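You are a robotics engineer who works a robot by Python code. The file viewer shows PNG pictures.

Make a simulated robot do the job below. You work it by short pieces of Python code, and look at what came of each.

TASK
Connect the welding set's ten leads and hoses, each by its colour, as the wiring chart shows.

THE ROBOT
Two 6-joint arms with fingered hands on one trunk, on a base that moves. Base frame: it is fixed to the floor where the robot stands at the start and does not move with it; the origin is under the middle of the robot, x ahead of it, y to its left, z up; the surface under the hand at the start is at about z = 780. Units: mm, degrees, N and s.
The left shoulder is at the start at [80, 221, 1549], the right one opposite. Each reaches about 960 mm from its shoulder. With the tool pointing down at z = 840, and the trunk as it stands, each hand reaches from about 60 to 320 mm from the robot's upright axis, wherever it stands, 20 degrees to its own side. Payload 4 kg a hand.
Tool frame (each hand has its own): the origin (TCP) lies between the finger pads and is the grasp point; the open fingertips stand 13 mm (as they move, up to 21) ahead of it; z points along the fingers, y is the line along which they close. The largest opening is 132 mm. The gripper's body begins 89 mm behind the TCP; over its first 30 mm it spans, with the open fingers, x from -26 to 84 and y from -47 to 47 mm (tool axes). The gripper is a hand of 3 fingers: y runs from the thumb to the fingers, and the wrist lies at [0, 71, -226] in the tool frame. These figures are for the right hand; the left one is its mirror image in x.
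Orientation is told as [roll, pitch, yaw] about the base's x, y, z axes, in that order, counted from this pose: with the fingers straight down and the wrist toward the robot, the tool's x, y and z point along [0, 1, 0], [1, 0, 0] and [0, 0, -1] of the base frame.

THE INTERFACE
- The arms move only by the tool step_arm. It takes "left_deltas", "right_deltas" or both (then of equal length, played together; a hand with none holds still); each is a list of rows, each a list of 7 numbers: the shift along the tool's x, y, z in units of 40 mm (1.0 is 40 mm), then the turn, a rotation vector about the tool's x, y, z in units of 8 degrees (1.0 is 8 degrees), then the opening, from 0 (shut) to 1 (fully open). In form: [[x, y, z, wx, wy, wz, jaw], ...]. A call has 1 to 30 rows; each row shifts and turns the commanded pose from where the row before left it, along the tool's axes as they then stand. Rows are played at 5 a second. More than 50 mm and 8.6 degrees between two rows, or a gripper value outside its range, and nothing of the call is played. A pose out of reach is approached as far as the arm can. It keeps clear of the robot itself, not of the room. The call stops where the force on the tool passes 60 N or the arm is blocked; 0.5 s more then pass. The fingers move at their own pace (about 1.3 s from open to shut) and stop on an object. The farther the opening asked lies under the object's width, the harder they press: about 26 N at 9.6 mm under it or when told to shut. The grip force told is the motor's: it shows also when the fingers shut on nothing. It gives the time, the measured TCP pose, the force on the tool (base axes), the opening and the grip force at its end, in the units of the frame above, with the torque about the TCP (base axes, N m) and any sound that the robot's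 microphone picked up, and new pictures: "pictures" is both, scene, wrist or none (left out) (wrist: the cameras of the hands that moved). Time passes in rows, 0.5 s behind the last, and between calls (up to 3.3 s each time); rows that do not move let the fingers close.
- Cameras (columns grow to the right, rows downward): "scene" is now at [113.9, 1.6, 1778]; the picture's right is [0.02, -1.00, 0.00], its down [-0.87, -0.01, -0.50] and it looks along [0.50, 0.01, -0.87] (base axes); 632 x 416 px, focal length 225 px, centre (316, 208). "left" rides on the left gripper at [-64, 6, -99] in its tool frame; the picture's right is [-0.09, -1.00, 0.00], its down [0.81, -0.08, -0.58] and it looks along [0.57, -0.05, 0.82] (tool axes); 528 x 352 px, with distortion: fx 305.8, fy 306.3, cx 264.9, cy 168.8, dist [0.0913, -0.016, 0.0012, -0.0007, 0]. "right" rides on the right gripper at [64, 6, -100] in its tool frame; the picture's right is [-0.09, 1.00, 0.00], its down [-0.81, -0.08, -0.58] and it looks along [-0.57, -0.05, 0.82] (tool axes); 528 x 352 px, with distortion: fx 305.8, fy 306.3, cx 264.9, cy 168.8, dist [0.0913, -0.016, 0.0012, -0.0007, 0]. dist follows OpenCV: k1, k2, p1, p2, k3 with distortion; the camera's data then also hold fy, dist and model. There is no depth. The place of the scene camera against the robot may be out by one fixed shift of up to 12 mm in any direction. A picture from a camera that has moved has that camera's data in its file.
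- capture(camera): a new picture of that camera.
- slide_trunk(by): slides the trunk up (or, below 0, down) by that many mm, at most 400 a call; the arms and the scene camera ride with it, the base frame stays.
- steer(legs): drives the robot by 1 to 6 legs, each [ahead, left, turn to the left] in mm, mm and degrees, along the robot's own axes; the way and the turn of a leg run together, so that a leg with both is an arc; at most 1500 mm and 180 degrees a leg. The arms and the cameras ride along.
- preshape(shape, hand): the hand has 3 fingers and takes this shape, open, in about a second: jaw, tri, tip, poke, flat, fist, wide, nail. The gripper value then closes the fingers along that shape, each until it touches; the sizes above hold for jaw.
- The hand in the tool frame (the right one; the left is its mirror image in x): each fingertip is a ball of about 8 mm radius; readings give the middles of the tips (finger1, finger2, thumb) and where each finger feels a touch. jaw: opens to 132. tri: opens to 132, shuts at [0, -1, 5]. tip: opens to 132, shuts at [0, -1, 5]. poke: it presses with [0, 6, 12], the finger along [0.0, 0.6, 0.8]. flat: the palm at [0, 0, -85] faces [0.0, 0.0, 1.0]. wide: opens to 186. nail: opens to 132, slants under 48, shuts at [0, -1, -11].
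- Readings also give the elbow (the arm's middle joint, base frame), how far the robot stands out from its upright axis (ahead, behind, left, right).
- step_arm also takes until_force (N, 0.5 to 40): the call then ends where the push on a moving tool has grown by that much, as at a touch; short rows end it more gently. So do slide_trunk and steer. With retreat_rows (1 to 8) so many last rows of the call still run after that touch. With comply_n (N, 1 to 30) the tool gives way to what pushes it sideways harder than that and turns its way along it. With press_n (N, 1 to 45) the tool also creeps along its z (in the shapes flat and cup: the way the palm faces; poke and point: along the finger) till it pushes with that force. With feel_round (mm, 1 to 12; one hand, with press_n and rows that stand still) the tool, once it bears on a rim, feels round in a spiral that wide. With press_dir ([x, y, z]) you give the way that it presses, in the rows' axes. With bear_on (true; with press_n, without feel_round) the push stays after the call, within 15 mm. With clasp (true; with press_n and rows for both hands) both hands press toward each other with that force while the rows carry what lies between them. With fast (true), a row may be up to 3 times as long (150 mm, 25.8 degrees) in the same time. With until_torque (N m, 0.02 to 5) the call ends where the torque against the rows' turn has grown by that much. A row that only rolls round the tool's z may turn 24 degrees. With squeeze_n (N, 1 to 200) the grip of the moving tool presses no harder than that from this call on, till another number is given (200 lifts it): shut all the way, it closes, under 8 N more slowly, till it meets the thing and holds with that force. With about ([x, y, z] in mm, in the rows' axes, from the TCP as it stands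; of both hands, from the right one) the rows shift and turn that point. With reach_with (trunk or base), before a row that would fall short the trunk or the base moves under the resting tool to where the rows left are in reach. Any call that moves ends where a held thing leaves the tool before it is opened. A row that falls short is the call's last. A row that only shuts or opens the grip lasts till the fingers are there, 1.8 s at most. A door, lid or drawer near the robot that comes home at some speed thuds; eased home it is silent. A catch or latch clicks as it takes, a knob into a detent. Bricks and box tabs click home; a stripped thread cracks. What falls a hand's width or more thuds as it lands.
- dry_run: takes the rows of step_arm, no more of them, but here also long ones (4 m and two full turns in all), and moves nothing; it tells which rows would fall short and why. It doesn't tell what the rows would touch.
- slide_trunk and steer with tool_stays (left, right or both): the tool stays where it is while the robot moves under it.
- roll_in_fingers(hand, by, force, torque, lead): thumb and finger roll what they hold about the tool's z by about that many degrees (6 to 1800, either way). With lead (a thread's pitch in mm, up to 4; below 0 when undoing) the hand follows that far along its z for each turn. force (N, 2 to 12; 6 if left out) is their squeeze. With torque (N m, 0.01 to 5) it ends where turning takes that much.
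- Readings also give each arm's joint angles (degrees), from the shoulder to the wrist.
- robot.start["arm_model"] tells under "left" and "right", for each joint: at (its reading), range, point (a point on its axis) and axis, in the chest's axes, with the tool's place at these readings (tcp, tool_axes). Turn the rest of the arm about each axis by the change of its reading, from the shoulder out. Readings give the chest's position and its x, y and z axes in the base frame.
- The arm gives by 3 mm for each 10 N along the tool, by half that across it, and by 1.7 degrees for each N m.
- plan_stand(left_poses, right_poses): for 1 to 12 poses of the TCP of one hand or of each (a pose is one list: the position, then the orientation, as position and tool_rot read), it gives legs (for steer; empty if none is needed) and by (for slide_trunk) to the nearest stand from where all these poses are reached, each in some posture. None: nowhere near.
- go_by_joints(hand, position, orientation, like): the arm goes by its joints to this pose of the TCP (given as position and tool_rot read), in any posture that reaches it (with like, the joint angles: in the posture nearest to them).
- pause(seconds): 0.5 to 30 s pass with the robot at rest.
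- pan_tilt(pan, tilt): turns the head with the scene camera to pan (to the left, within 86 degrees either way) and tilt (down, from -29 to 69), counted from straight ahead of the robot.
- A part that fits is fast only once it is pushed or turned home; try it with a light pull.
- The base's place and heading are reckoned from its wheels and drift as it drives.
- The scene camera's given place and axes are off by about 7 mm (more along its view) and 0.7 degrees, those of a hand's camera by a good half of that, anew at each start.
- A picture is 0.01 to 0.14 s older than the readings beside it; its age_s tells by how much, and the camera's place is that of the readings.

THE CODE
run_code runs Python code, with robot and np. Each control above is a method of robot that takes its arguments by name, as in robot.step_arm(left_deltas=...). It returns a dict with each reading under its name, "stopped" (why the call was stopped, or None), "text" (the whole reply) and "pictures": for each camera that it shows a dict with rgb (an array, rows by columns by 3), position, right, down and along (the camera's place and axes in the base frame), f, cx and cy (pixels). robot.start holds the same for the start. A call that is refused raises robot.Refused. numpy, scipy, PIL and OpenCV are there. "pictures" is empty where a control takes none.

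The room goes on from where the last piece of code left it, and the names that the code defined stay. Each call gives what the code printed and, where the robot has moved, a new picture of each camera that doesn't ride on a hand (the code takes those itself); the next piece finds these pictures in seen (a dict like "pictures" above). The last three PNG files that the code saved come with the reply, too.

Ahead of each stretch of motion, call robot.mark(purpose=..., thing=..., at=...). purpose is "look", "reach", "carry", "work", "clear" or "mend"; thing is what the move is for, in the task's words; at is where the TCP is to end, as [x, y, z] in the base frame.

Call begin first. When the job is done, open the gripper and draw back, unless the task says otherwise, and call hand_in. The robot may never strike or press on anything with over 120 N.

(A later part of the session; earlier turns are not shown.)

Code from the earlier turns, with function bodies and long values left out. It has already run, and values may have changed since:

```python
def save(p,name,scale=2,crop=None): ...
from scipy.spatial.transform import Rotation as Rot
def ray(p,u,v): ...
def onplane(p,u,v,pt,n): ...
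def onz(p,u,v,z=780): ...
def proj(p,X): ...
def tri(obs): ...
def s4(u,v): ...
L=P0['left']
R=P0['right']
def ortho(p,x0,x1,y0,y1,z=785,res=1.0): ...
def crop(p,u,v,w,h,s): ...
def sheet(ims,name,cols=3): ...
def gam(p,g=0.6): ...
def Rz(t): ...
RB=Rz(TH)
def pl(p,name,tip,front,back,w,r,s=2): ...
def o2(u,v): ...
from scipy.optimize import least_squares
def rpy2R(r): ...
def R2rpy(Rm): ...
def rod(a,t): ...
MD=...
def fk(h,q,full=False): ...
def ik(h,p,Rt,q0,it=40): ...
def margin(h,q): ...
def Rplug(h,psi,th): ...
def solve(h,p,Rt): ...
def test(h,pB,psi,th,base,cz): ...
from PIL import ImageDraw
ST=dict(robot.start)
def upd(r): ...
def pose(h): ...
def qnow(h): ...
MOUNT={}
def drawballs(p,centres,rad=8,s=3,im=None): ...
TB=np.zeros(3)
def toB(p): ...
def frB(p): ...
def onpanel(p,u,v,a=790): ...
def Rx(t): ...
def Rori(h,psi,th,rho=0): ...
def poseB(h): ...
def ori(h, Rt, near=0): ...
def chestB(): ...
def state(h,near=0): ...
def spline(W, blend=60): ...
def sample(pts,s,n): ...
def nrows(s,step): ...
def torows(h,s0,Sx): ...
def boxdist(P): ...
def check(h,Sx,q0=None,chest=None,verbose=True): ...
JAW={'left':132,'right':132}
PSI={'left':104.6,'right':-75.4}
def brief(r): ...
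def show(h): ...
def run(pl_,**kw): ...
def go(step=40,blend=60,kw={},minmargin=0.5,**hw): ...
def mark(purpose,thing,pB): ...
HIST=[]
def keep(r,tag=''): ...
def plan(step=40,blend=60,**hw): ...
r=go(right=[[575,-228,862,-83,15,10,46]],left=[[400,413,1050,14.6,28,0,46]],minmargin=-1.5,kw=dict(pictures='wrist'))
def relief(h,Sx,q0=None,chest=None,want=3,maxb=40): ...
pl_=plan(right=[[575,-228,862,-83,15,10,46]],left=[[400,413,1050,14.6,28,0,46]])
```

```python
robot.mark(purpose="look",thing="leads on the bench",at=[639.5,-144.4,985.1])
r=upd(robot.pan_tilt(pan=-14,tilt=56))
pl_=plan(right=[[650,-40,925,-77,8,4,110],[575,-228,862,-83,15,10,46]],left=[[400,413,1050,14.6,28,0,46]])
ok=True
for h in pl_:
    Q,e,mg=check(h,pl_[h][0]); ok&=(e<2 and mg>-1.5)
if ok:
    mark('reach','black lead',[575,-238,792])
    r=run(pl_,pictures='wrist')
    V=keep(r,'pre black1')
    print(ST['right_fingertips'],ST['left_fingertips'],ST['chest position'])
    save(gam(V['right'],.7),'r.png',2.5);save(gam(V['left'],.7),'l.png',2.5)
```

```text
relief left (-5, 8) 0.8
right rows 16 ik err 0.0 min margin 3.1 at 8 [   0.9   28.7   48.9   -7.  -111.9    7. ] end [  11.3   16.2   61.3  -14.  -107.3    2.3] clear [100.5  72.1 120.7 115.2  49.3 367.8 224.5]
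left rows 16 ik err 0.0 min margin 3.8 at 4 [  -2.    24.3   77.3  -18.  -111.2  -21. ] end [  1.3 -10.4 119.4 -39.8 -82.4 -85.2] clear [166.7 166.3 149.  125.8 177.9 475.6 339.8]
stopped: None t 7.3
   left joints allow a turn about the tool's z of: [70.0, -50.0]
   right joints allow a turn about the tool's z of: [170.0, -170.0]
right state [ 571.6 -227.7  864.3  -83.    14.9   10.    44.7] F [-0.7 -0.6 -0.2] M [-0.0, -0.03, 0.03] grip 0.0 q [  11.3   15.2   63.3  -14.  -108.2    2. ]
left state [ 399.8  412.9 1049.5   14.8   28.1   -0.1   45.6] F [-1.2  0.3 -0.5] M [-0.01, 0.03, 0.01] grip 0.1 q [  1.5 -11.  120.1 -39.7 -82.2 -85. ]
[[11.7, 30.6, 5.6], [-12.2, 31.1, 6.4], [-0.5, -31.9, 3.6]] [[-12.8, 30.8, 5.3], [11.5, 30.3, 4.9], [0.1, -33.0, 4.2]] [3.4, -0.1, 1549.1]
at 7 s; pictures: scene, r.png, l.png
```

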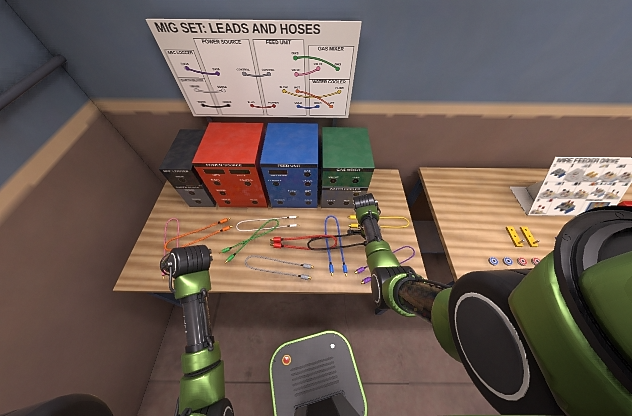

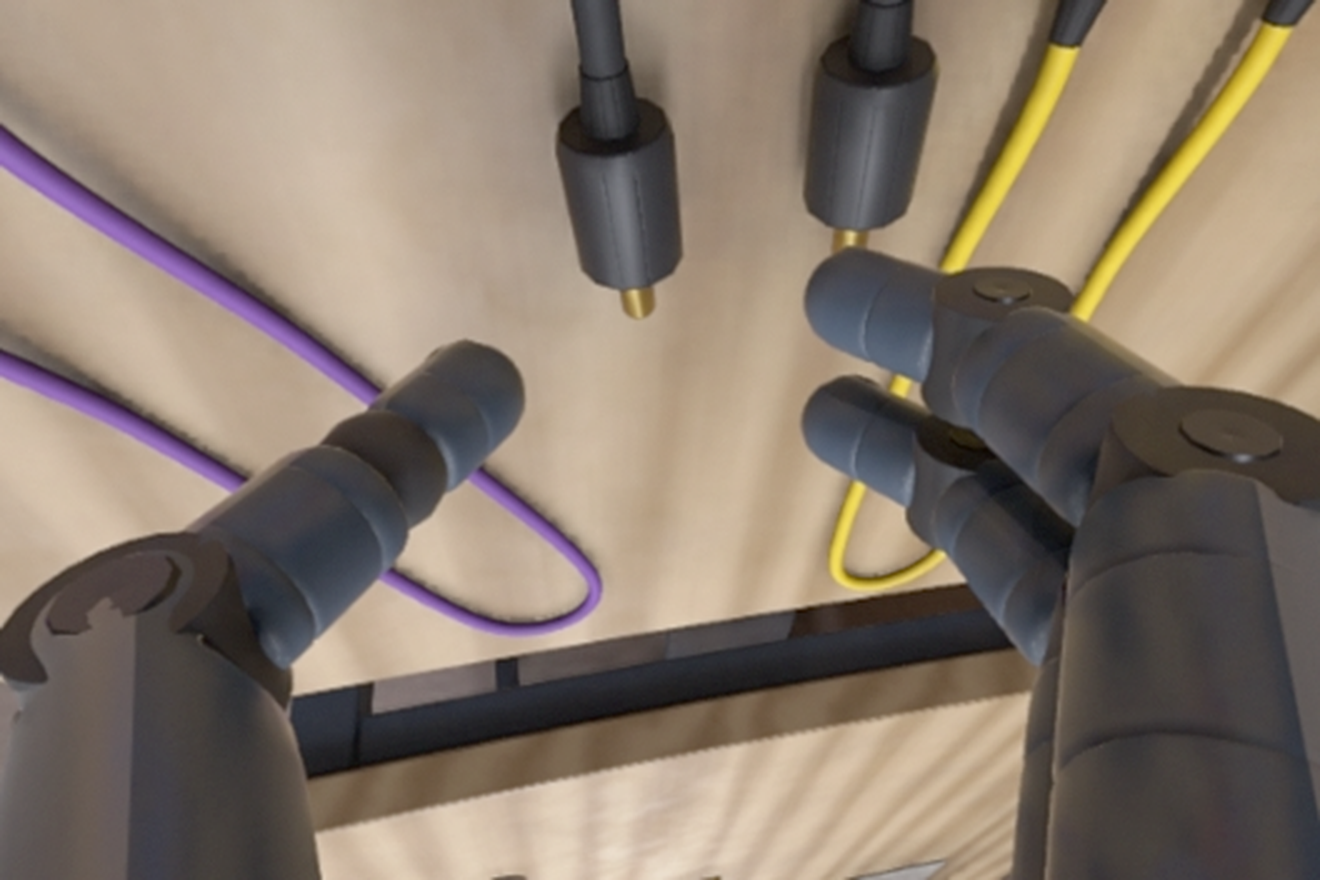

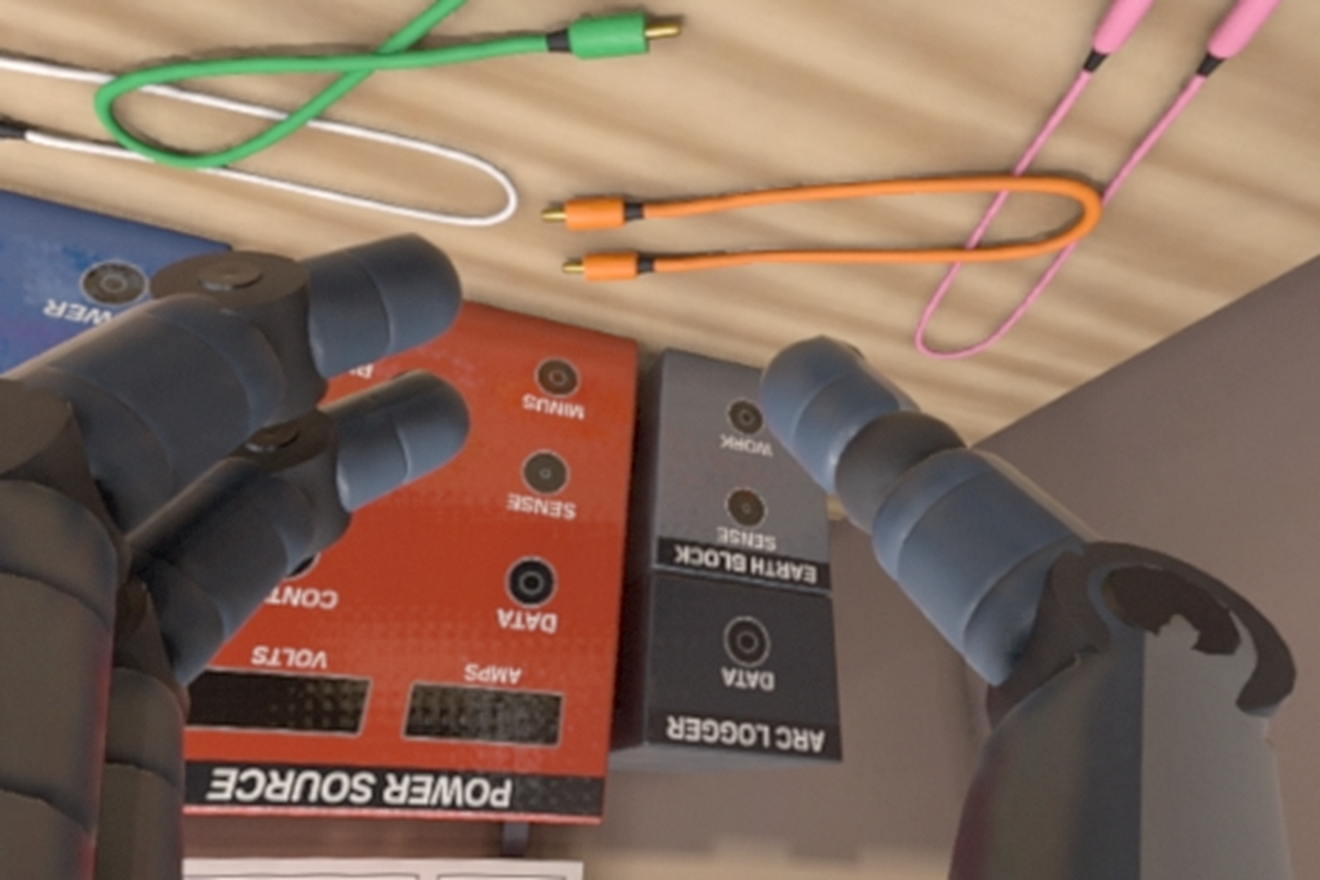

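```python
from scipy.ndimage import map_coordinates,gaussian_filter
S2=seen['scene']
CAL={'left':np.zeros(6),'right':np.zeros(6)}   # mount correction: shift (tool axes, mm), rotvec (tool axes, deg)
def cam(p,cal=None,frame='bench'):
    # corrected camera in the bench frame (or the tool frame)
    q=dict(p);Rc=np.stack([p['right'],p['down'],p['along']],1);pos=np.array(p['position'],float)
    if 'hand' in p:
        c=CAL[p['hand']] if cal is None else cal
        tp,Rt=p['tool'];pos=pos+Rt@c[:3];Rc=Rot.from_rotvec(Rt@np.radians(c[3:])).as_matrix()@Rc
    if frame=='bench':
        rb,tb=p.get('RB',RB),p.get('TB',TB);pos=(pos-tb)@rb;Rc=rb.T@Rc
    elif frame=='tool':
        pos=(pos-tp)@Rt;Rc=Rt.T@Rc
    q['position']=pos;q['right'],q['down'],q['along']=Rc.T
    return q
def fdir(psi,el=0):
    psi,el=np.radians(psi),np.radians(el); return np.array([np.cos(psi)*np.cos(el),np.sin(psi)*np.cos(el),np.sin(el)])
def contour(C,F,f,dim,parts='sfbpt'):
    # F: centre of the body's front face; returns 3D points and tangents
    r,Lb,rp,Lp=dim
    v=C-F;vp=v-(v@f)*f;D=np.linalg.norm(vp);e1=vp/D;e2=np.cross(f,e1)
    Pn=[];Tn=[];tag=[]
    al=np.arccos(r/D)
    if 's' in parts:
      for sg in(1,-1):
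        for s in np.linspace(-Lb+3,-3,9):
            Pn.append(F+s*f+r*(np.cos(al)*e1+sg*np.sin(al)*e2));Tn.append(f);tag.append('s')
    for nm,s in(('f',0),('b',-Lb)):
      if nm in parts:
        for t in np.linspace(-0.8,0.8,9)*al:
            Pn.append(F+s*f+r*(np.cos(t)*e1+np.sin(t)*e2));Tn.append(-np.sin(t)*e1+np.cos(t)*e2);tag.append(nm)
    ap=np.arccos(rp/D)
    hid=max(0,-(v@f))/D*np.sqrt(max(r*r-rp*rp,0))
    if 'p' in parts:
      for sg in(1,-1):
        for s in np.linspace(min(hid+1,Lp-2),Lp-1.5,4):
            Pn.append(F+s*f+rp*(np.cos(ap)*e1+sg*np.sin(ap)*e2));Tn.append(f);tag.append('p')
    if 't' in parts:
        for t in np.linspace(-0.7,0.7,5):
            Pn.append(F+Lp*f+rp*0.8*(np.cos(t)*e1+np.sin(t)*e2));Tn.append(-np.sin(t)*e1+np.cos(t)*e2);tag.append('t')
    return np.array(Pn),np.array(Tn),np.array(tag)
def prep(p):
    if '_g' not in p: p['_g']=gaussian_filter((p['rgb']/255.)**0.7,(0.6,0.6,0))
    return p['_g']
def edges(c,Pn,Tn,k):
    g=prep(c);uv=proj(c,Pn);t=proj(c,Pn+0.5*Tn)-uv;t/=np.linalg.norm(t,axis=1)[:,None];n=np.stack([-t[:,1],t[:,0]],1)
    s=np.arange(-k-0.5,k+0.51,0.25)
    X=uv[:,None,:]+s[None,:,None]*n[:,None,:]
    val=np.stack([map_coordinates(g[...,ch],[X[...,1],X[...,0]],order=1,mode='nearest') for ch in range(3)],-1)
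    d=val[:,4:]-val[:,:-4];m=d.mean(-1,keepdims=True)
    gr=np.sqrt((m[...,0]**2)+4*((d-m)**2).sum(-1));ss=s[2:-2]
    j=(gr*np.exp(-0.5*(ss/k)**2)).argmax(1);w=gr[np.arange(len(j)),j]
    ins=(uv[:,0]>3)&(uv[:,0]<c['rgb'].shape[1]-4)&(uv[:,1]>3)&(uv[:,1]<c['rgb'].shape[0]-4)
    return uv+ss[j][:,None]*n,n,np.clip(w/0.06,0,1)*ins
def overlay(c,Pn,E=None,s=8,size=110,extra=None,ctr=None,g=.6):
    uv=proj(c,Pn);u,v=np.round(uv.mean(0) if ctr is None else ctr).astype(int)
    im=crop(gam(c,g),u,v,size,size,s);d=ImageDraw.Draw(im);o=np.array([int(u-size/2),int(v-size/2)])
    for pts,col,rr in((uv,(0,255,0),2),(E,(255,0,0),1),(extra,(0,255,255),3)):
        if pts is None: continue
        for x,y in (pts-o+.5)*s: d.ellipse([x-rr,y-rr,x+rr,y+rr],fill=col)
    return im
def fitgen(cams,x0,model,prior,ks=(6,4,3,2,2),masks=None,parts='sfbpt'):
    x=np.array(x0,float);x0=x.copy();prior=np.array(prior,float)
    for k in ks:
        obs=[]
        for i,c in enumerate(cams):
            Pn,Tn,tag=contour(c['position'],*model(x),parts);E,n,w=edges(c,Pn,Tn,k)
            if masks: w=w*masks(c,Pn)
            obs.append((E,n,w))
        def res(x):
            o=[]
            for c,(E,n,w) in zip(cams,obs):
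                Pn=contour(c['position'],*model(x),parts)[0];e=((proj(c,Pn)-E)*n).sum(1)*w
                sc=max(0.6,k/4);o.append(np.sign(e)*sc*np.sqrt(np.log1p((e/sc)**2))/0.6)
            return np.r_[np.concatenate(o),(x-x0)/prior]
        so=least_squares(res,x,x_scale=np.minimum(prior,1));x=so.x
    sd=np.sqrt(np.diag(np.linalg.inv(so.jac.T@so.jac)))
    return x,sd,obs
cR0,cR1=cam(R),cam(V['right'])
def mdl(x): return x[:3],fdir(x[3]),x[4:8]
print(tri([(cR0,357/2-.5,496/2-.5),(cR1,638/2.5-.5,310/2.5-.5)]))
x,sd,obs=fitgen([cR0,cR1],[577,-256,793,-83,13,36,4,17],mdl,[10,10,10,10,2,5,1,5])
print(x,sd)
sheet([overlay(c,contour(c['position'],*mdl(x))[0],o[0],s=6) for c,o in zip([cR0,cR1],obs)],'z.png',2)
save(S2,'s.png',5,(110,110,440,310))
```

```text
[ 579.1 -273.7  790.4]
[ 577.9 -255.9  792.5  -83.    12.6   33.5    4.3   17.7] [0.1 0.4 0.4 0.2 0.1 0.3 0.1 0.4]
at 7 s; pictures: z.png, s.png
```

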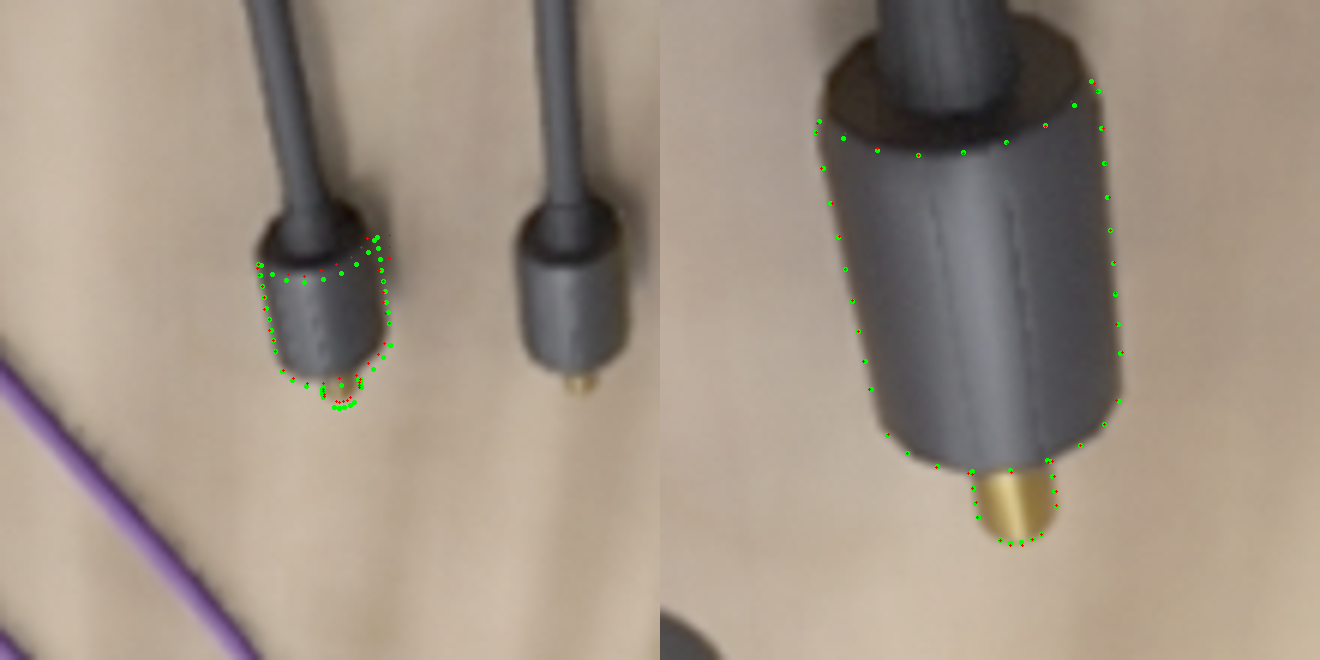

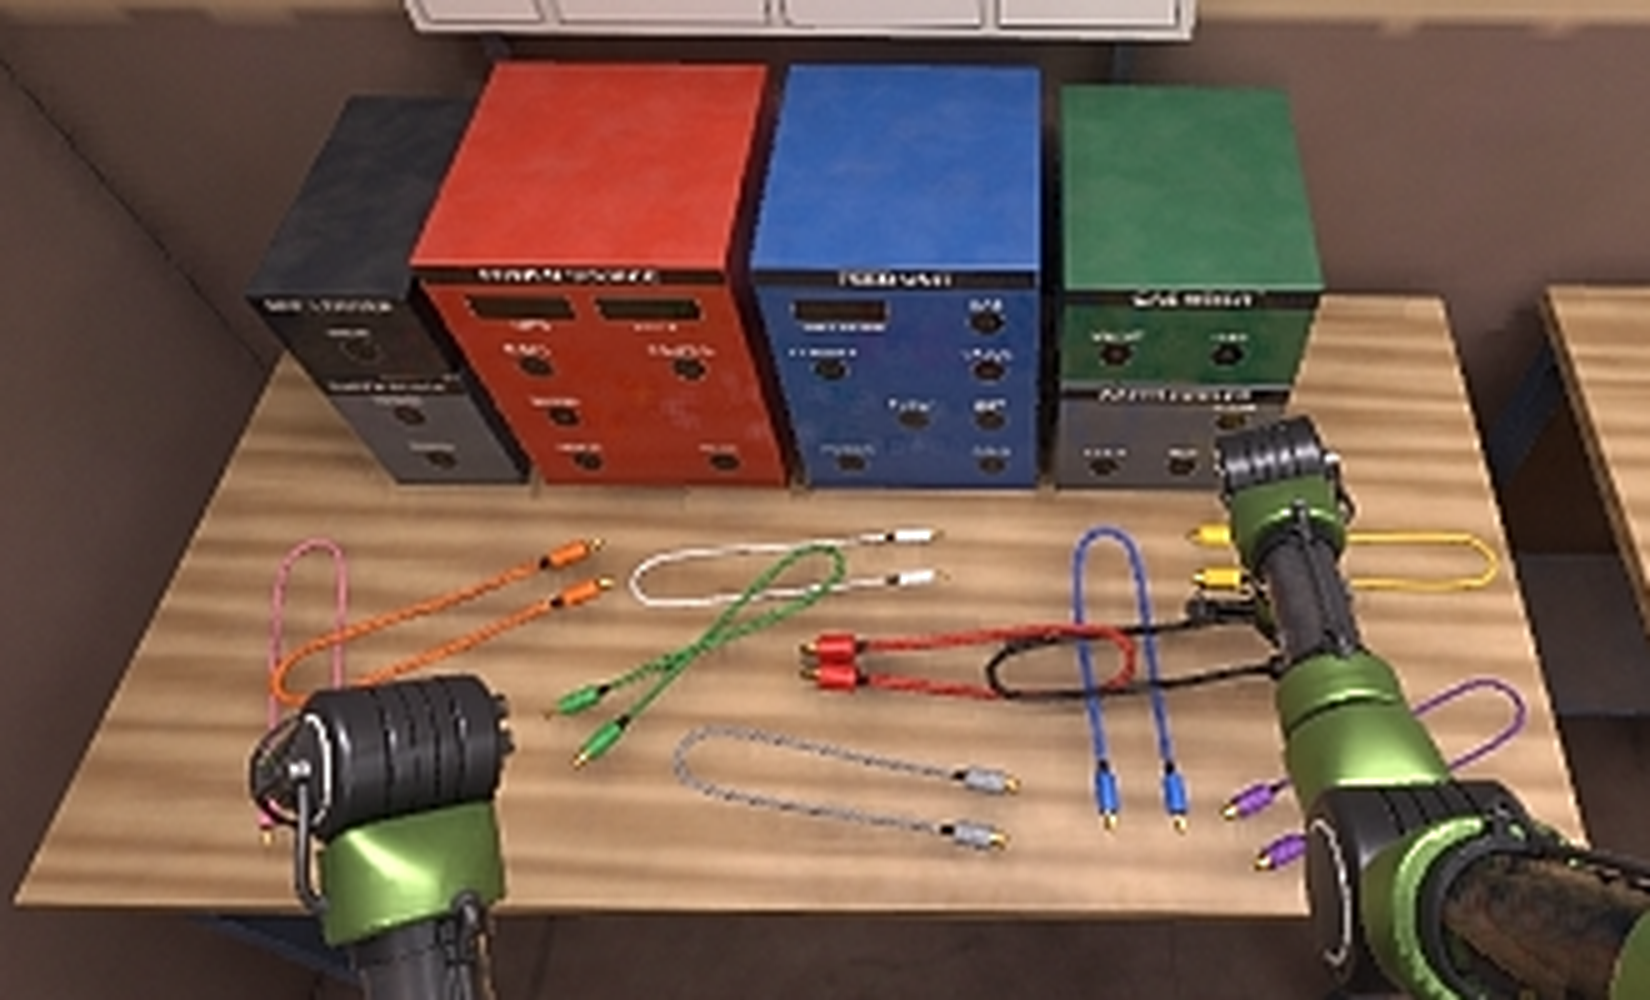

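```python
def ballarc(c,ctr,rad,away,span=80,n=11):
    v=ctr-c['position'];D=np.linalg.norm(v);v/=D
    e1=away-(away@v)*v;e1/=np.linalg.norm(e1);e2=np.cross(v,e1)
    t=np.radians(np.linspace(-span,span,n));rr=rad*np.sqrt(1-(rad/D)**2)
    Pn=ctr-v*rad*rad/D+rr*(np.outer(np.cos(t),e1)+np.outer(np.sin(t),e2))
    return Pn,np.outer(-np.sin(t),e1)+np.outer(np.cos(t),e2)
def tiparcs(p,cal,rad):
    c=cam(p,cal,'tool');o=[]
    for t in p['tips']:
        away=np.array([0,-np.sign(t[1])*0.8,0.6]);o.append(ballarc(c,t,rad,away,70))
    return c,np.vstack([a for a,b in o]),np.vstack([b for a,b in o])
def fittips(ps,x0):
    x=np.array(x0,float)
    for k in (10,6,4,3,2):
        obs=[]
        for p in ps:
            prep(p);c,Pn,Tn=tiparcs(p,np.r_[x[:3],0,0,0],x[3]);obs.append(edges(c,Pn,Tn,k))
        def res(x):
            o=[]
            for p,(E,n,w) in zip(ps,obs):
                c,Pn,Tn=tiparcs(p,np.r_[x[:3],0,0,0],x[3]);o.append(((proj(c,Pn)-E)*n).sum(1)*w)
            return np.r_[np.concatenate(o),x[:3]/3,(x[3]-8)/0.5]
        x=least_squares(res,x,loss='soft_l1').x
    return x,obs,res(x)
ims=[]
for h,x0 in (('right',[0,0,0,8]),('left',[0,-6,0,8])):
    x,obs,e=fittips([V[h]],x0);print(h,np.round(x,2).tolist(),np.std(e))
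    c,Pn,Tn=tiparcs(V[h],np.r_[x[:3],0,0,0],x[3]);ims.append(overlay(c,Pn,obs[0][0],s=4,size=200))
sheet(ims,'z.png',2)
```

```text
right [3.37, 0.67, -2.91, 8.22] 0.9580444531047007
left [-0.47, -9.31, -0.69, 8.16] 0.802465049421858
at 7 s; pictures: z.png
```

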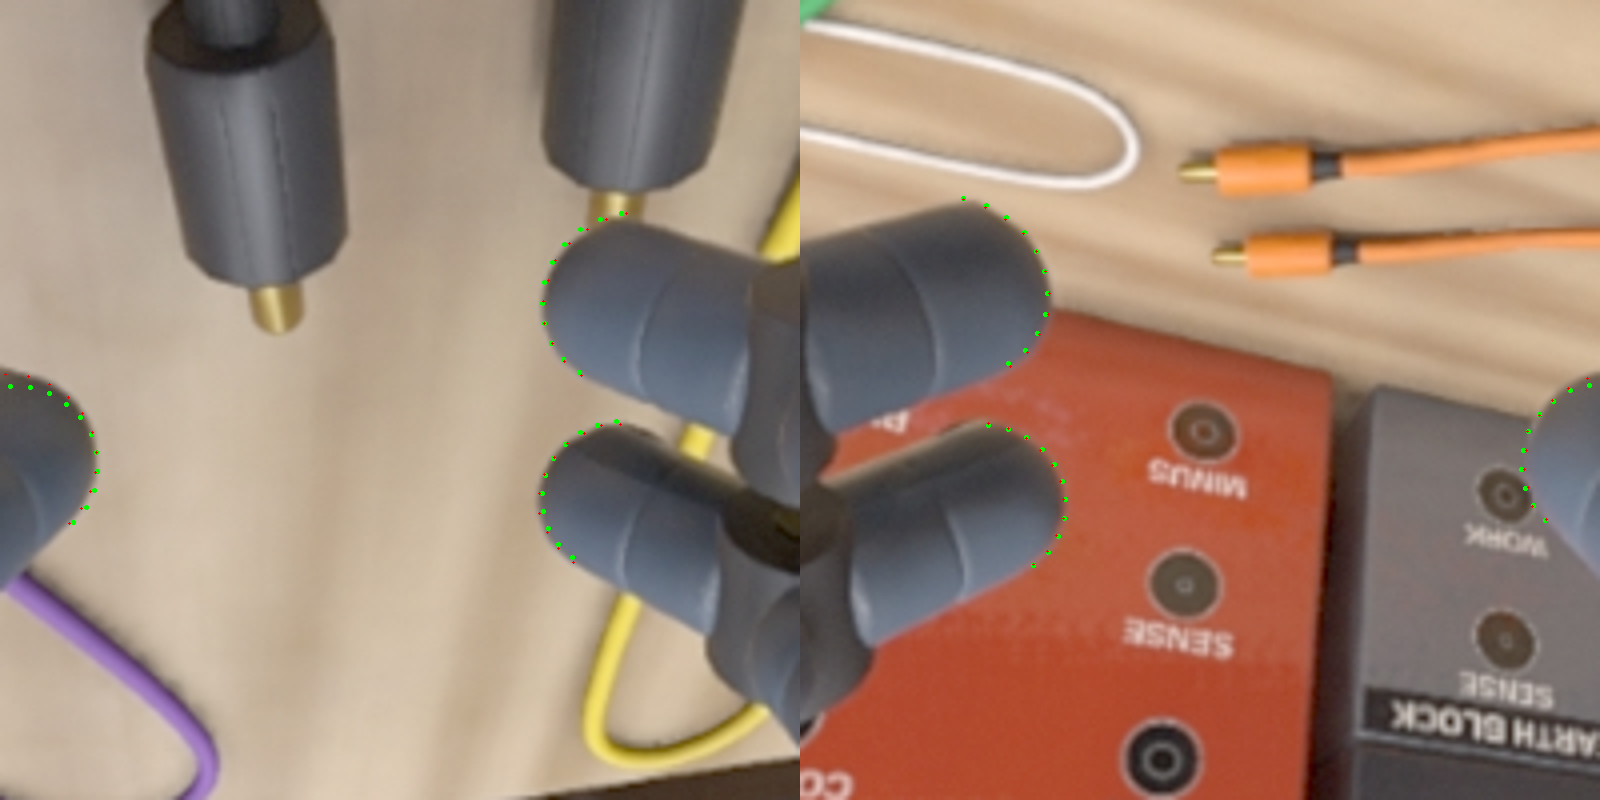

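```python
def tiparcs(p,cal,rad):
    c=cam(p,cal,'tool');o=[]
    for i,t in enumerate(p['tips']):
        away=np.array([0,-np.sign(t[1])*0.8,0.6]);o.append(ballarc(c,t,rad[1] if i==2 else rad[0],away,60))
    return c,np.vstack([a for a,b in o]),np.vstack([b for a,b in o])
def fittips(ps,x0):
    x=np.array(x0,float)
    for k in (8,6,4,3,2):
        obs=[]
        for p in ps:
            prep(p);c,Pn,Tn=tiparcs(p,np.r_[x[:3],0,0,0],x[3:]);obs.append(edges(c,Pn,Tn,k))
        def res(x):
            o=[]
            for p,(E,n,w) in zip(ps,obs):
                c,Pn,Tn=tiparcs(p,np.r_[x[:3],0,0,0],x[3:]);o.append(((proj(c,Pn)-E)*n).sum(1)*w)
            return np.r_[np.concatenate(o),x[:3]/3,(x[3]-8)/0.3,(x[4]-9)/0.5]
        x=least_squares(res,x,loss='soft_l1').x
    return x,obs,res(x)
ims=[]
for h,x0,p0 in (('right',[0,0,0,8,9],R),('left',[0,-9,0,8,9],L)):
    for ps in ([V[h]],[p0],[V[h],p0]):
        x,obs,e=fittips(ps,x0);print(h,np.round(x,2).tolist(),np.std(e))
    CAL[h][:3]=x[:3]
cR0,cR1=cam(R),cam(V['right'])
x,sd,obs=fitgen([cR0,cR1],[578,-256,793,-83,12.6,33.5,4.3,17.7],mdl,[10,10,10,10,2,5,1,5]);print(x,sd)
x,sd,obs=fitgen([cR1],[578,-256,792.6,-83,12.6,33.5,4.3,17.7],mdl,[10,10,.01,10,2,5,1,5]);print(x,sd)
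```

```text
right [2.6, 1.63, -1.94, 7.51, 9.38] 0.672287609627205
right [1.19, 1.01, -1.83, 7.95, 10.48] 0.8071603393400043
right [3.0, 1.23, -2.98, 7.63, 9.2] 0.9246806651442153
left [0.33, -8.63, 0.57, 7.79, 8.97] 0.6695222501002103
left [0.24, -6.27, 3.16, 7.93, 9.29] 0.8264455029761633
left [0.28, -8.25, 1.92, 8.07, 7.81] 1.0177815120827785
[ 578.2 -251.8  795.3  -82.9   12.5   33.4    4.3   17.6] [0.1 0.4 0.4 0.2 0.1 0.3 0.1 0.4]
[ 578.7 -253.9  792.6  -83.    12.8   34.     4.3   17.9] [0.1 0.2 0.  0.2 0.1 0.3 0.1 0.4]
at 7 s; pictures: none, as the robot has not moved
```

```python
CAL['right'][:3]=[2.3,1.2,-2.0];CAL['left'][:3]=[0.3,-8.2,1.2]
def grasp_state(h,F,psi,th,rho,back,jaw,dz=0):
    G=np.array(F,float)-back*fdir(psi)+[0,0,dz]
    return np.r_[G-Rori(h,psi,th,rho)@[0,0,5],psi,th,rho,jaw]
g=grasp_state('right',[578.6,-254,792.8],-83,13,7,19.5,38)
g1=g.copy();g1[2]+=12
r=go(step=25,right=[g1],kw=dict(pictures='wrist'))
V=keep(r,'near black1');c=cam(V['right'])
x,sd,obs=fitgen([c],[578.6,-254,792.8,-83,12.8,34,4.3,17.9],mdl,[10,10,.01,10,.2,.5,.1,.5]);print(x,sd)
x2,sd,_=fitgen([cam(p) for p in HIST if p.get('hand')=='right'],[578.6,-254,792.8,-83,12.8,34,4.3,17.9],mdl,[10,10,10,10,2,5,1,5]);print(x2,sd)
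print(g,ST['right_fingertips'])
overlay(c,contour(c['position'],*mdl(x))[0],obs[0][0],s=4,size=260).save('z.png')
```

```text
right rows 5 ik err 0.0 min margin 7.9 at 0 [  11.3   16.4   60.6  -13.8 -107.1    2.3] end [ 12.7  25.3  37.3 -12.8 -95.5   2.9] clear [196.9 168.9 204.7 194.5 122.6 413.3 278.3]
stopped: None t 8.8
   right joints allow a turn about the tool's z of: [170.0, -170.0]
right state [ 576.5 -234.7  809.4  -83.2   13.2    7.4   39.2] F [ 0.2 -0.7  0.6] M [0.0, -0.01, 0.0] grip 0.0 q [ 12.8  23.7  40.4 -12.9 -96.4   2.8]
[ 579.5 -250.9  792.8  -83.1   12.6   33.4    4.3   17.5] [0.1 0.2 0.  0.2 0.1 0.2 0.1 0.3]
[ 580.4 -259.1  785.9  -82.5   13.1   35.8    4.5   17.9] [0.1 0.5 0.5 0.2 0.1 0.3 0.1 0.3]
[ 575.5 -233.6  797.6  -83.    13.     7.    38. ] [[12.3, 27.3, 5.6], [-12.0, 27.5, 4.6], [-0.3, -28.1, 3.7]]
at 9 s; pictures: scene, z.png
```

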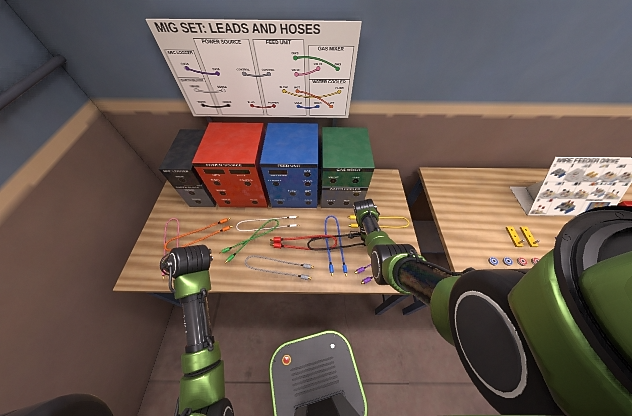

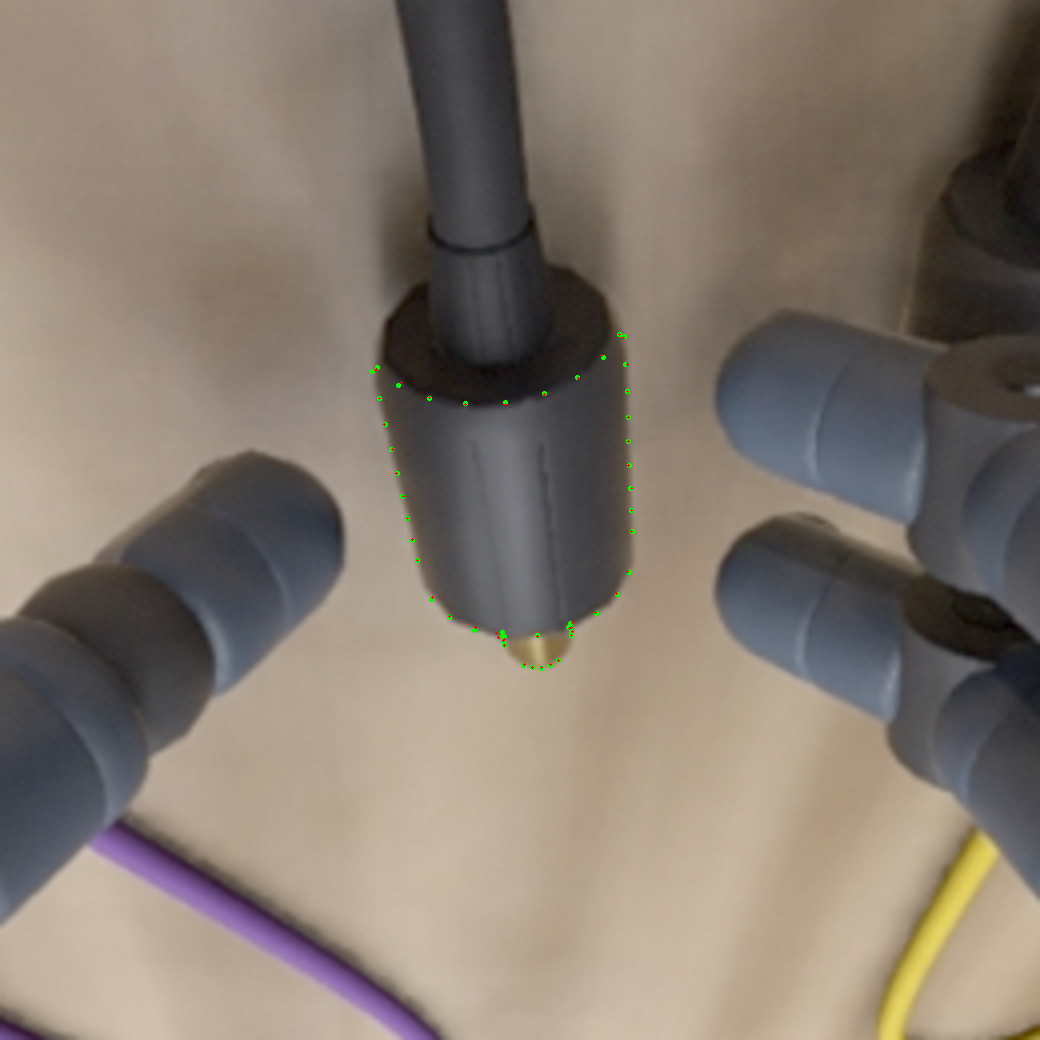

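```python
def lin(h,dB,n,jaw=None,hold=0,rot=(0,0,0),**kw):
    # straight move by dB (bench axes) in n rows
    p,Rt=poseB(h)
    if jaw is None: jaw=JAW[h]
    js=np.linspace(JAW[h],jaw,n+1)[1:]
    d=Rt.T@np.array(dB,float)/n/40;w=Rt.T@np.array(rot,float)/n/8
    rows=[[*map(float,d),*map(float,w),float(np.clip(j/132,0,1))] for j in js]+[[0,0,0,0,0,0,float(np.clip(jaw/132,0,1))]]*hold
    r=upd(robot.step_arm(**{h+'_deltas':rows},**kw));JAW[h]=jaw
    brief(r);show(h);return r
def brief(r):
    print('stopped:',r['stopped'],'t',r.get('time'))
    for l in r['text'].split('\n'):
        if l.strip() and not any(l.startswith(k) for k in ('left_','right_','time','trunk','robot x','stands','chest','head','left joints allow','right joints allow')): print('  ',l)
r=lin('right',[-0.3,1.5,-21],14,until_force=2.5,pictures='wrist')
print(r['text'])
V=keep(r,'at black1')
p,Rt=poseB('right');print([p+Rt@np.array(t) for t in ST['right_fingertips']])
```

```text
stopped: stopped in row 10 (right hand): the force on the tool changed by as much as was asked; the commanded pose now lies on the row's line, as far along as the tool got t 11.3
   stopped in row 10 (right hand): the force on the tool changed by as much as was asked; the commanded pose now lies on the row's line, as far along as the tool got
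right state [ 576.3 -233.2  799.   -83.1   13.2    7.4   38.2] F [ 0.5 -0.8  1.6] M [-0.03, 0.02, -0.01] grip 0.1 q [ 12.6  26.1  34.4 -12.7 -92.9   3.7]
time: 11.3
left_position: [491.4, 298.8, 1049.9]
left_tool_rot: [28.1, -0.1, -89.8]
left_ft_force: [0.9, 0.7, -0.6]
left_moment: [-0.04, 0.0, -0.02]
left_gripper_width: 45.6
left_finger_force: 0.1
left_shape: jaw
left_fingertips: [[-12.8, 30.8, 5.3], [11.5, 30.3, 4.9], [0.1, -33.0, 4.2]]
left_joint angles: [1.5, -10.9, 0.0, 120.1, -39.7, -82.3, -85.0]
left_elbow: [46.3, 220.9, 1172.4]
right_position: [498.9, -370.9, 799.0]
right_tool_rot: [-13.2, -7.4, -7.7]
right_ft_force: [0.3, -0.9, 1.6]
right_moment: [-0.02, 0.03, -0.01]
right_gripper_width: 38.2
right_finger_force: 0.1
right_shape: jaw
right_fingertips: [[12.3, 27.3, 5.6], [-12.0, 27.5, 4.6], [-0.3, -28.1, 3.7]]
right_touch: [-, -, [5.3, -29.8, 15.0]]
right_joint angles: [12.6, 26.1, 0.0, 34.4, -12.7, -92.9, 3.7]
right_elbow: [276.2, -264.6, 1229.6]
right joints allow a turn about the tool's z of: [170.0, -170.0]
trunk travel left (down, up): [-801.0, 39.0]
robot x, y, heading: [2.0, -4.0, 0.1]
stands out: [606.0, 290.0, 369.0, 397.0]
chest position: [3.7, -0.0, 1549.1]
chest axes: [[1.0, 0.0, -0.002], [0.0, 1.0, 0.0002], [0.002, -0.0002, 1.0]]
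head pan, tilt: [-14.0, 55.9]
stopped in row 10 (right hand): the force on the tool changed by as much as was asked; the commanded pose now lies on the row's line, as far along as the tool got
[array([ 602.9, -219.2,  794.3]), array([ 605.1, -242.5,  800.8]), array([ 549.2, -237.6,  791.9])]
at 11 s; pictures: scene
```

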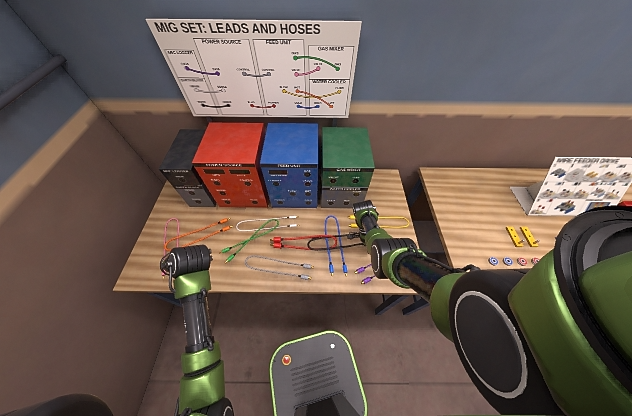

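```python
c=cam(V['right'])
x,sd,obs=fitgen([c],[579.5,-251,792.3,-83,12.6,33.4,4.3,17.5],mdl,[10,10,.01,10,.2,.5,.1,.5]);print(x,sd)
for t in ST['right_fingertips']:
    d=p+Rt@np.array(t)-x[:3];print('along',(d@fdir(x[3])).round(1),'side',(d@fdir(x[3]+90)).round(1),'up',d[2].round(1))
for rho in (7,5,4,3): check('right',[grasp_state('right',x[:3],-83,13,rho,19.5,38)])
overlay(c,contour(c['position'],*mdl(x))[0],obs[0][0],s=4,size=260).save('z.png')
```

```text
[ 578.5 -253.4  792.3  -83.2   12.7   33.8    4.4   17.7] [0.1 0.2 0.  0.3 0.1 0.2 0.1 0.3]
along -31.1 side 28.3 up 2.0
along -7.6 side 27.7 up 8.5
along -19.1 side -27.3 up -0.4
right rows 1 ik err 0.0 min margin 14.6 at 0 [ 12.6  28.3  29.6 -12.7 -90.9   4. ] end [ 12.6  28.3  29.6 -12.7 -90.9   4. ] clear [197.  169.  204.8 194.6 122.6 400.5 270. ]
right rows 1 ik err 0.0 min margin 5.2 at 0 [ 12.5  33.2  20.2 -12.8 -88.4   4.7] end [ 12.5  33.2  20.2 -12.8 -88.4   4.7] clear [192.8 163.2 201.5 194.4 114.7 382.7 254.5]
right rows 1 ik err 1.6 min margin 0.2 at 0 [ 12.5  35.7  15.2 -12.9 -86.9   5.1] end [ 12.5  35.7  15.2 -12.9 -86.9   5.1] clear [190.7 160.3 199.9 194.3 112.2 375.1 248. ]
right rows 1 ik err 6.5 min margin -0.5 at 0 [ 12.4  36.2  14.5 -12.8 -87.8   5. ] end [ 12.4  36.2  14.5 -12.8 -87.8   5. ] clear [188.6 157.4 198.3 194.2 110.4 373.6 246.2]
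at 11 s; pictures: z.png
```

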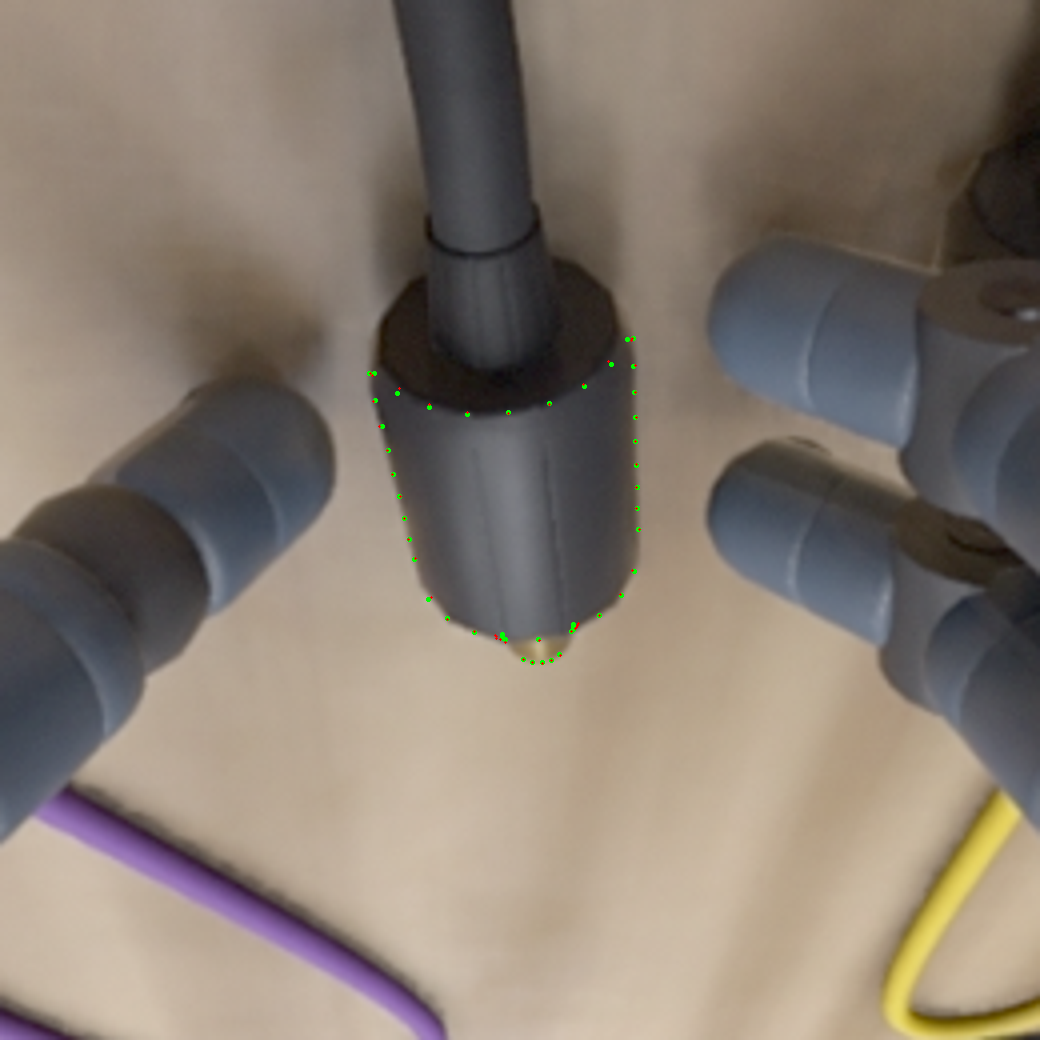

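```python
for q in HIST:
    if q.get('hand')=='right':
        tp,Rt_=q['tool'];Rc=np.stack([q['right'],q['down'],q['along']],1)
        print(Rt_.T@(q['position']-tp),np.round(np.degrees(Rot.from_matrix(Rt_.T@Rc@MOUNT['right'][1].T).as_rotvec()),2).tolist())
s=state('right',PSI['right']);s2=s.copy();s2[:3]+=-0.7*fdir(-83)+[0,0,-0.8];s2[5]=5.8;s2[4]=12.5;s2[6]=28
s3=s2.copy();s3[6]=0
rows=torows('right',s,[s2,s3,s3])
r=upd(robot.step_arm(right_deltas=rows,pictures='wrist'));JAW['right']=0
brief(r);show('right');print(ST['right_fingertips'],ST.get('right_touch'))
V=keep(r,'grip black1');c=cam(V['right'])
x,sd,obs=fitgen([c],[578.5,-253,792.3,-83,12.6,33.6,4.3,17.5],mdl,[10,10,.01,10,.1,.3,.1,.3]);print(x,sd)
overlay(c,contour(c['position'],*mdl(x))[0],obs[0][0],s=4,size=260).save('z.png')
```

```text
[ 65.5   5.9 -99.8] [0.0, -0.0, -0.0]
[ 63.4   4.9 -99.6] [0.11, -0.06, -0.1]
[ 64.9   5.5 -98.1] [0.07, -0.0, -0.07]
[ 63.6   5.1 -99. ] [0.15, -0.03, -0.02]
stopped: None t 12.8
right state [ 577.4 -233.3  797.8  -83.2   12.4    5.5   22.2] F [-0.3  0.4 -0.1] M [0.02, -0.01, 0.01] grip 25.8 q [ 12.9  29.   28.8 -12.4 -92.    3.3]
[[12.1, 19.4, 4.9], [-12.4, 18.9, 4.9], [0.0, -17.1, 3.3]] [[10.6, 13.7, 4.5], [-11.8, 13.6, 4.9], [-0.3, -11.3, 2.7]]
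[ 581.5 -254.9  792.3  -85.    12.6   33.5    4.4   17.4] [0.1 0.2 0.  0.3 0.1 0.2 0.1 0.2]
at 13 s; pictures: scene, z.png
```

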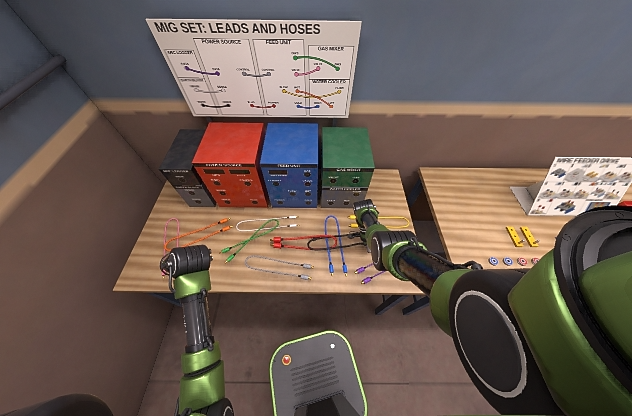

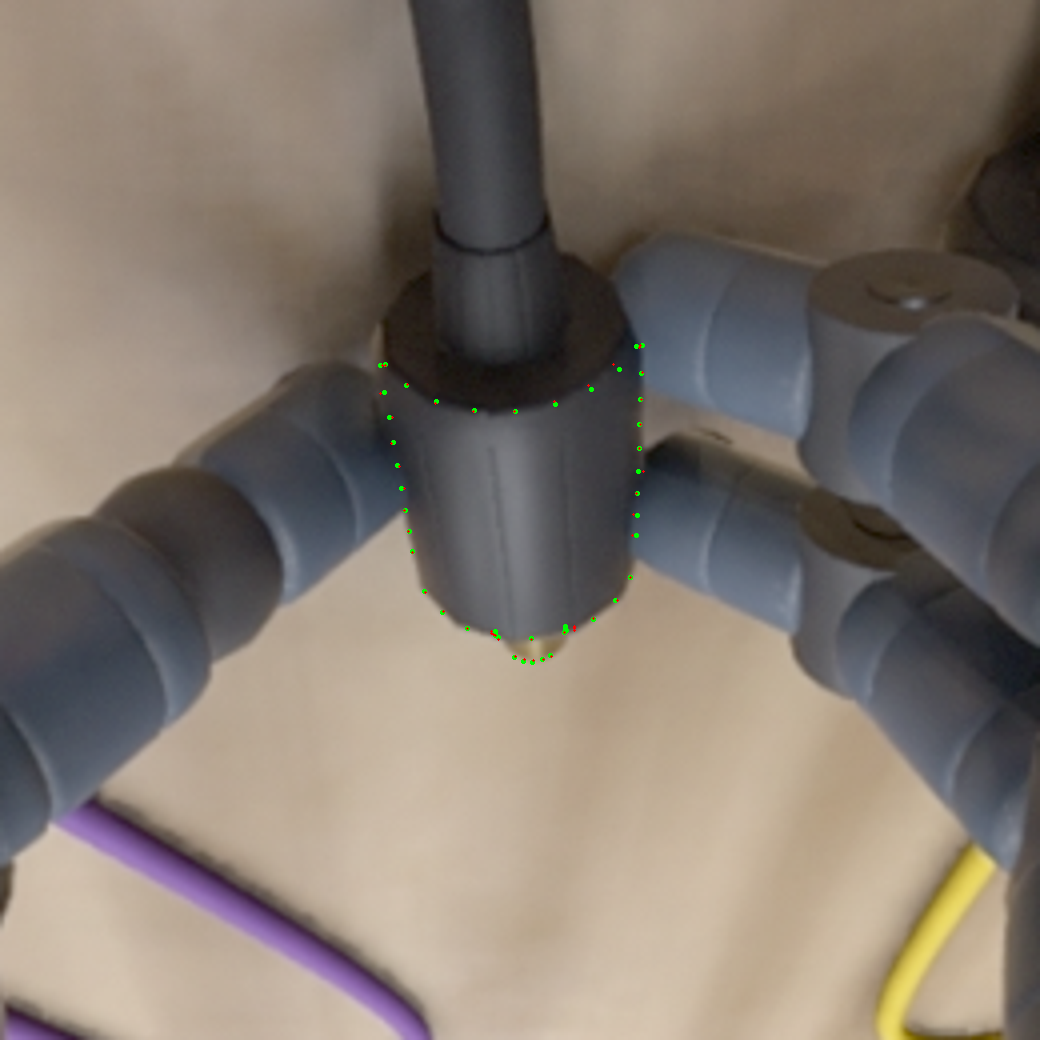

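```python
# fixed mounts, averaged over the pictures so far
for h in ('left','right'):
    ps=[q for q in HIST if q.get('hand')==h]
    pos=np.mean([q['tool'][1].T@(q['position']-q['tool'][0]) for q in ps],0)
    Rm=Rot.from_matrix([q['tool'][1].T@np.stack([q['right'],q['down'],q['along']],1) for q in ps]).mean().as_matrix()
    MOUNT[h]=(np.array([64. if h=='right' else -64.,5.6,-99.6]),Rm);print(h,pos)
def toolof(p):
    mp,mR=MOUNT[p['hand']];Rc=Rot.from_matrix(np.stack([p['right'],p['down'],p['along']],1)).as_matrix()
    R2=Rc@mR.T;tp,Rt=p['tool'];Rm=Rot.from_matrix([R2,Rt]).mean().as_matrix()
    return (tp+p['position']-Rm@mp)/2,Rm
def cam(p,cal=None,frame='bench'):
    q=dict(p);q['_g']=prep(p)
    if 'hand' in p:
        c=CAL[p['hand']] if cal is None else cal
        mp,mR=MOUNT[p['hand']];pos=mp+c[:3];Rc=Rot.from_rotvec(np.radians(c[3:])).as_matrix()@mR
        if frame!='tool':
            if '_t' not in p: p['_t']=toolof(p)
            tp,Rt=p['_t'];pos=tp+Rt@pos;Rc=Rt@Rc
    else: Rc=np.stack([p['right'],p['down'],p['along']],1);pos=np.array(p['position'],float)
    if frame=='bench':
        rb,tb=p.get('RB',RB),p.get('TB',TB);pos=(pos-tb)@rb;Rc=rb.T@Rc
    q['position']=pos;q['right'],q['down'],q['along']=Rc.T
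    return q
for h,x0 in (('right',[0,0,0,8,9]),('left',[0,-9,0,8,9])):
    for q in [q for q in HIST if q.get('hand')==h and q['tag']!='grip black1']:
        x,obs,e=fittips([q],x0);print(h,q['tag'],np.round(x,2).tolist(),np.std(e).round(2))
cS=cam(S2)
def s5(u,v): return (u/5+110-.5,v/5+110-.5)
def pa(c,u,v,a=790): return onplane(c,u,v,[a,0,0],[1,0,0])
SOCK={}
for n,uv in dict(lDATA=(361,350),eSENSE=(409,413),WORK=(442,458),pDATA=(535,366),pSENSE=(564,416),MINUS=(588,460),pCONTROL=(689,368),PLUS=(725,461),fCONTROL=(830,369),POWER=(850,461),fFLOW=(913,418),fGAS=(986,321),fVALVE=(988,370),fHOT=(990,418),fCOLD=(991,464),gVALVE=(1115,354),gGAS=(1226,354),cFLOW=(1230,420),cCOLD=(1103,465),cHOT=(1182,466)).items():
    SOCK[n]=pa(cS,*s5(*uv));print(n,SOCK[n])
print('table',[onz(cS,*s5(*uv)) for uv in((15,905),(1300,913),(1440,297))],'box feet',[onz(cS,*s5(*uv)) for uv in((400,483),(790,486),(1036,488))])
for z in (0,): print('wall floor',onz(cS,168,320,z),onz(cS,140,378,z))
for a in (1100,1150,1200):print(pa(cS,92,100,a))
save(gam(S2,.6),'s.png',2.5)
```

```text
left [-64.9   5.8 -99.7]
right [ 64.1   5.3 -99.1]
right start [2.75, 1.38, -2.12, 7.98, 10.33] 0.79
right pre black1 [1.83, 0.95, -1.84, 7.49, 9.45] 0.71
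right near black1 [3.46, 0.92, -4.35, 7.78, 8.97] 0.77
right at black1 [2.86, 0.78, -3.58, 7.99, 8.92] 0.68
left start [0.27, -6.2, 3.29, 7.95, 9.2] 0.85
left pre black1 [-1.37, -8.2, 0.19, 7.77, 9.04] 0.66
lDATA [ 790.   629.4 1004.9]
eSENSE [790.  628.3 911.8]
WORK [790.  628.8 836.3]
pDATA [790.  477.6 984.5]
pSENSE [790.  476.7 909.2]
MINUS [790.  477.4 835.1]
pCONTROL [790.  334.8 983.6]
PLUS [790.  334.9 835.6]
fCONTROL [790.  203.8 983.9]
POWER [790.  205.  837.6]
fFLOW [790.  133.3 911.1]
fGAS [ 790.    57.  1050.6]
fVALVE [790.   57.4 984.5]
fHOT [790.   57.8 912.2]
fCOLD [790.   59.2 834.6]
gVALVE [ 790.   -58.5 1008.4]
gGAS [ 790.  -158.9 1009.7]
cFLOW [ 790.  -176.7  912.4]
cCOLD [790.  -56.7 834.6]
cHOT [ 790.  -138.5  834.2]
table [array([352.5, 889.2, 780. ]), array([ 358.3, -218.5,  780. ]), array([1085. , -477.6,  780. ])] box feet [array([796.4, 700.9, 780. ]), array([797.2, 278.3, 780. ]), array([797.6,  12.5, 780. ])]
wall floor [ 338.8 1070.5    0. ] [   6.5 1122.1    0. ]
[1100.  1056.8 1199.7]
[1150. 1110. 1170.]
[1200.  1163.2 1140.4]
at 13 s; pictures: s.png
```

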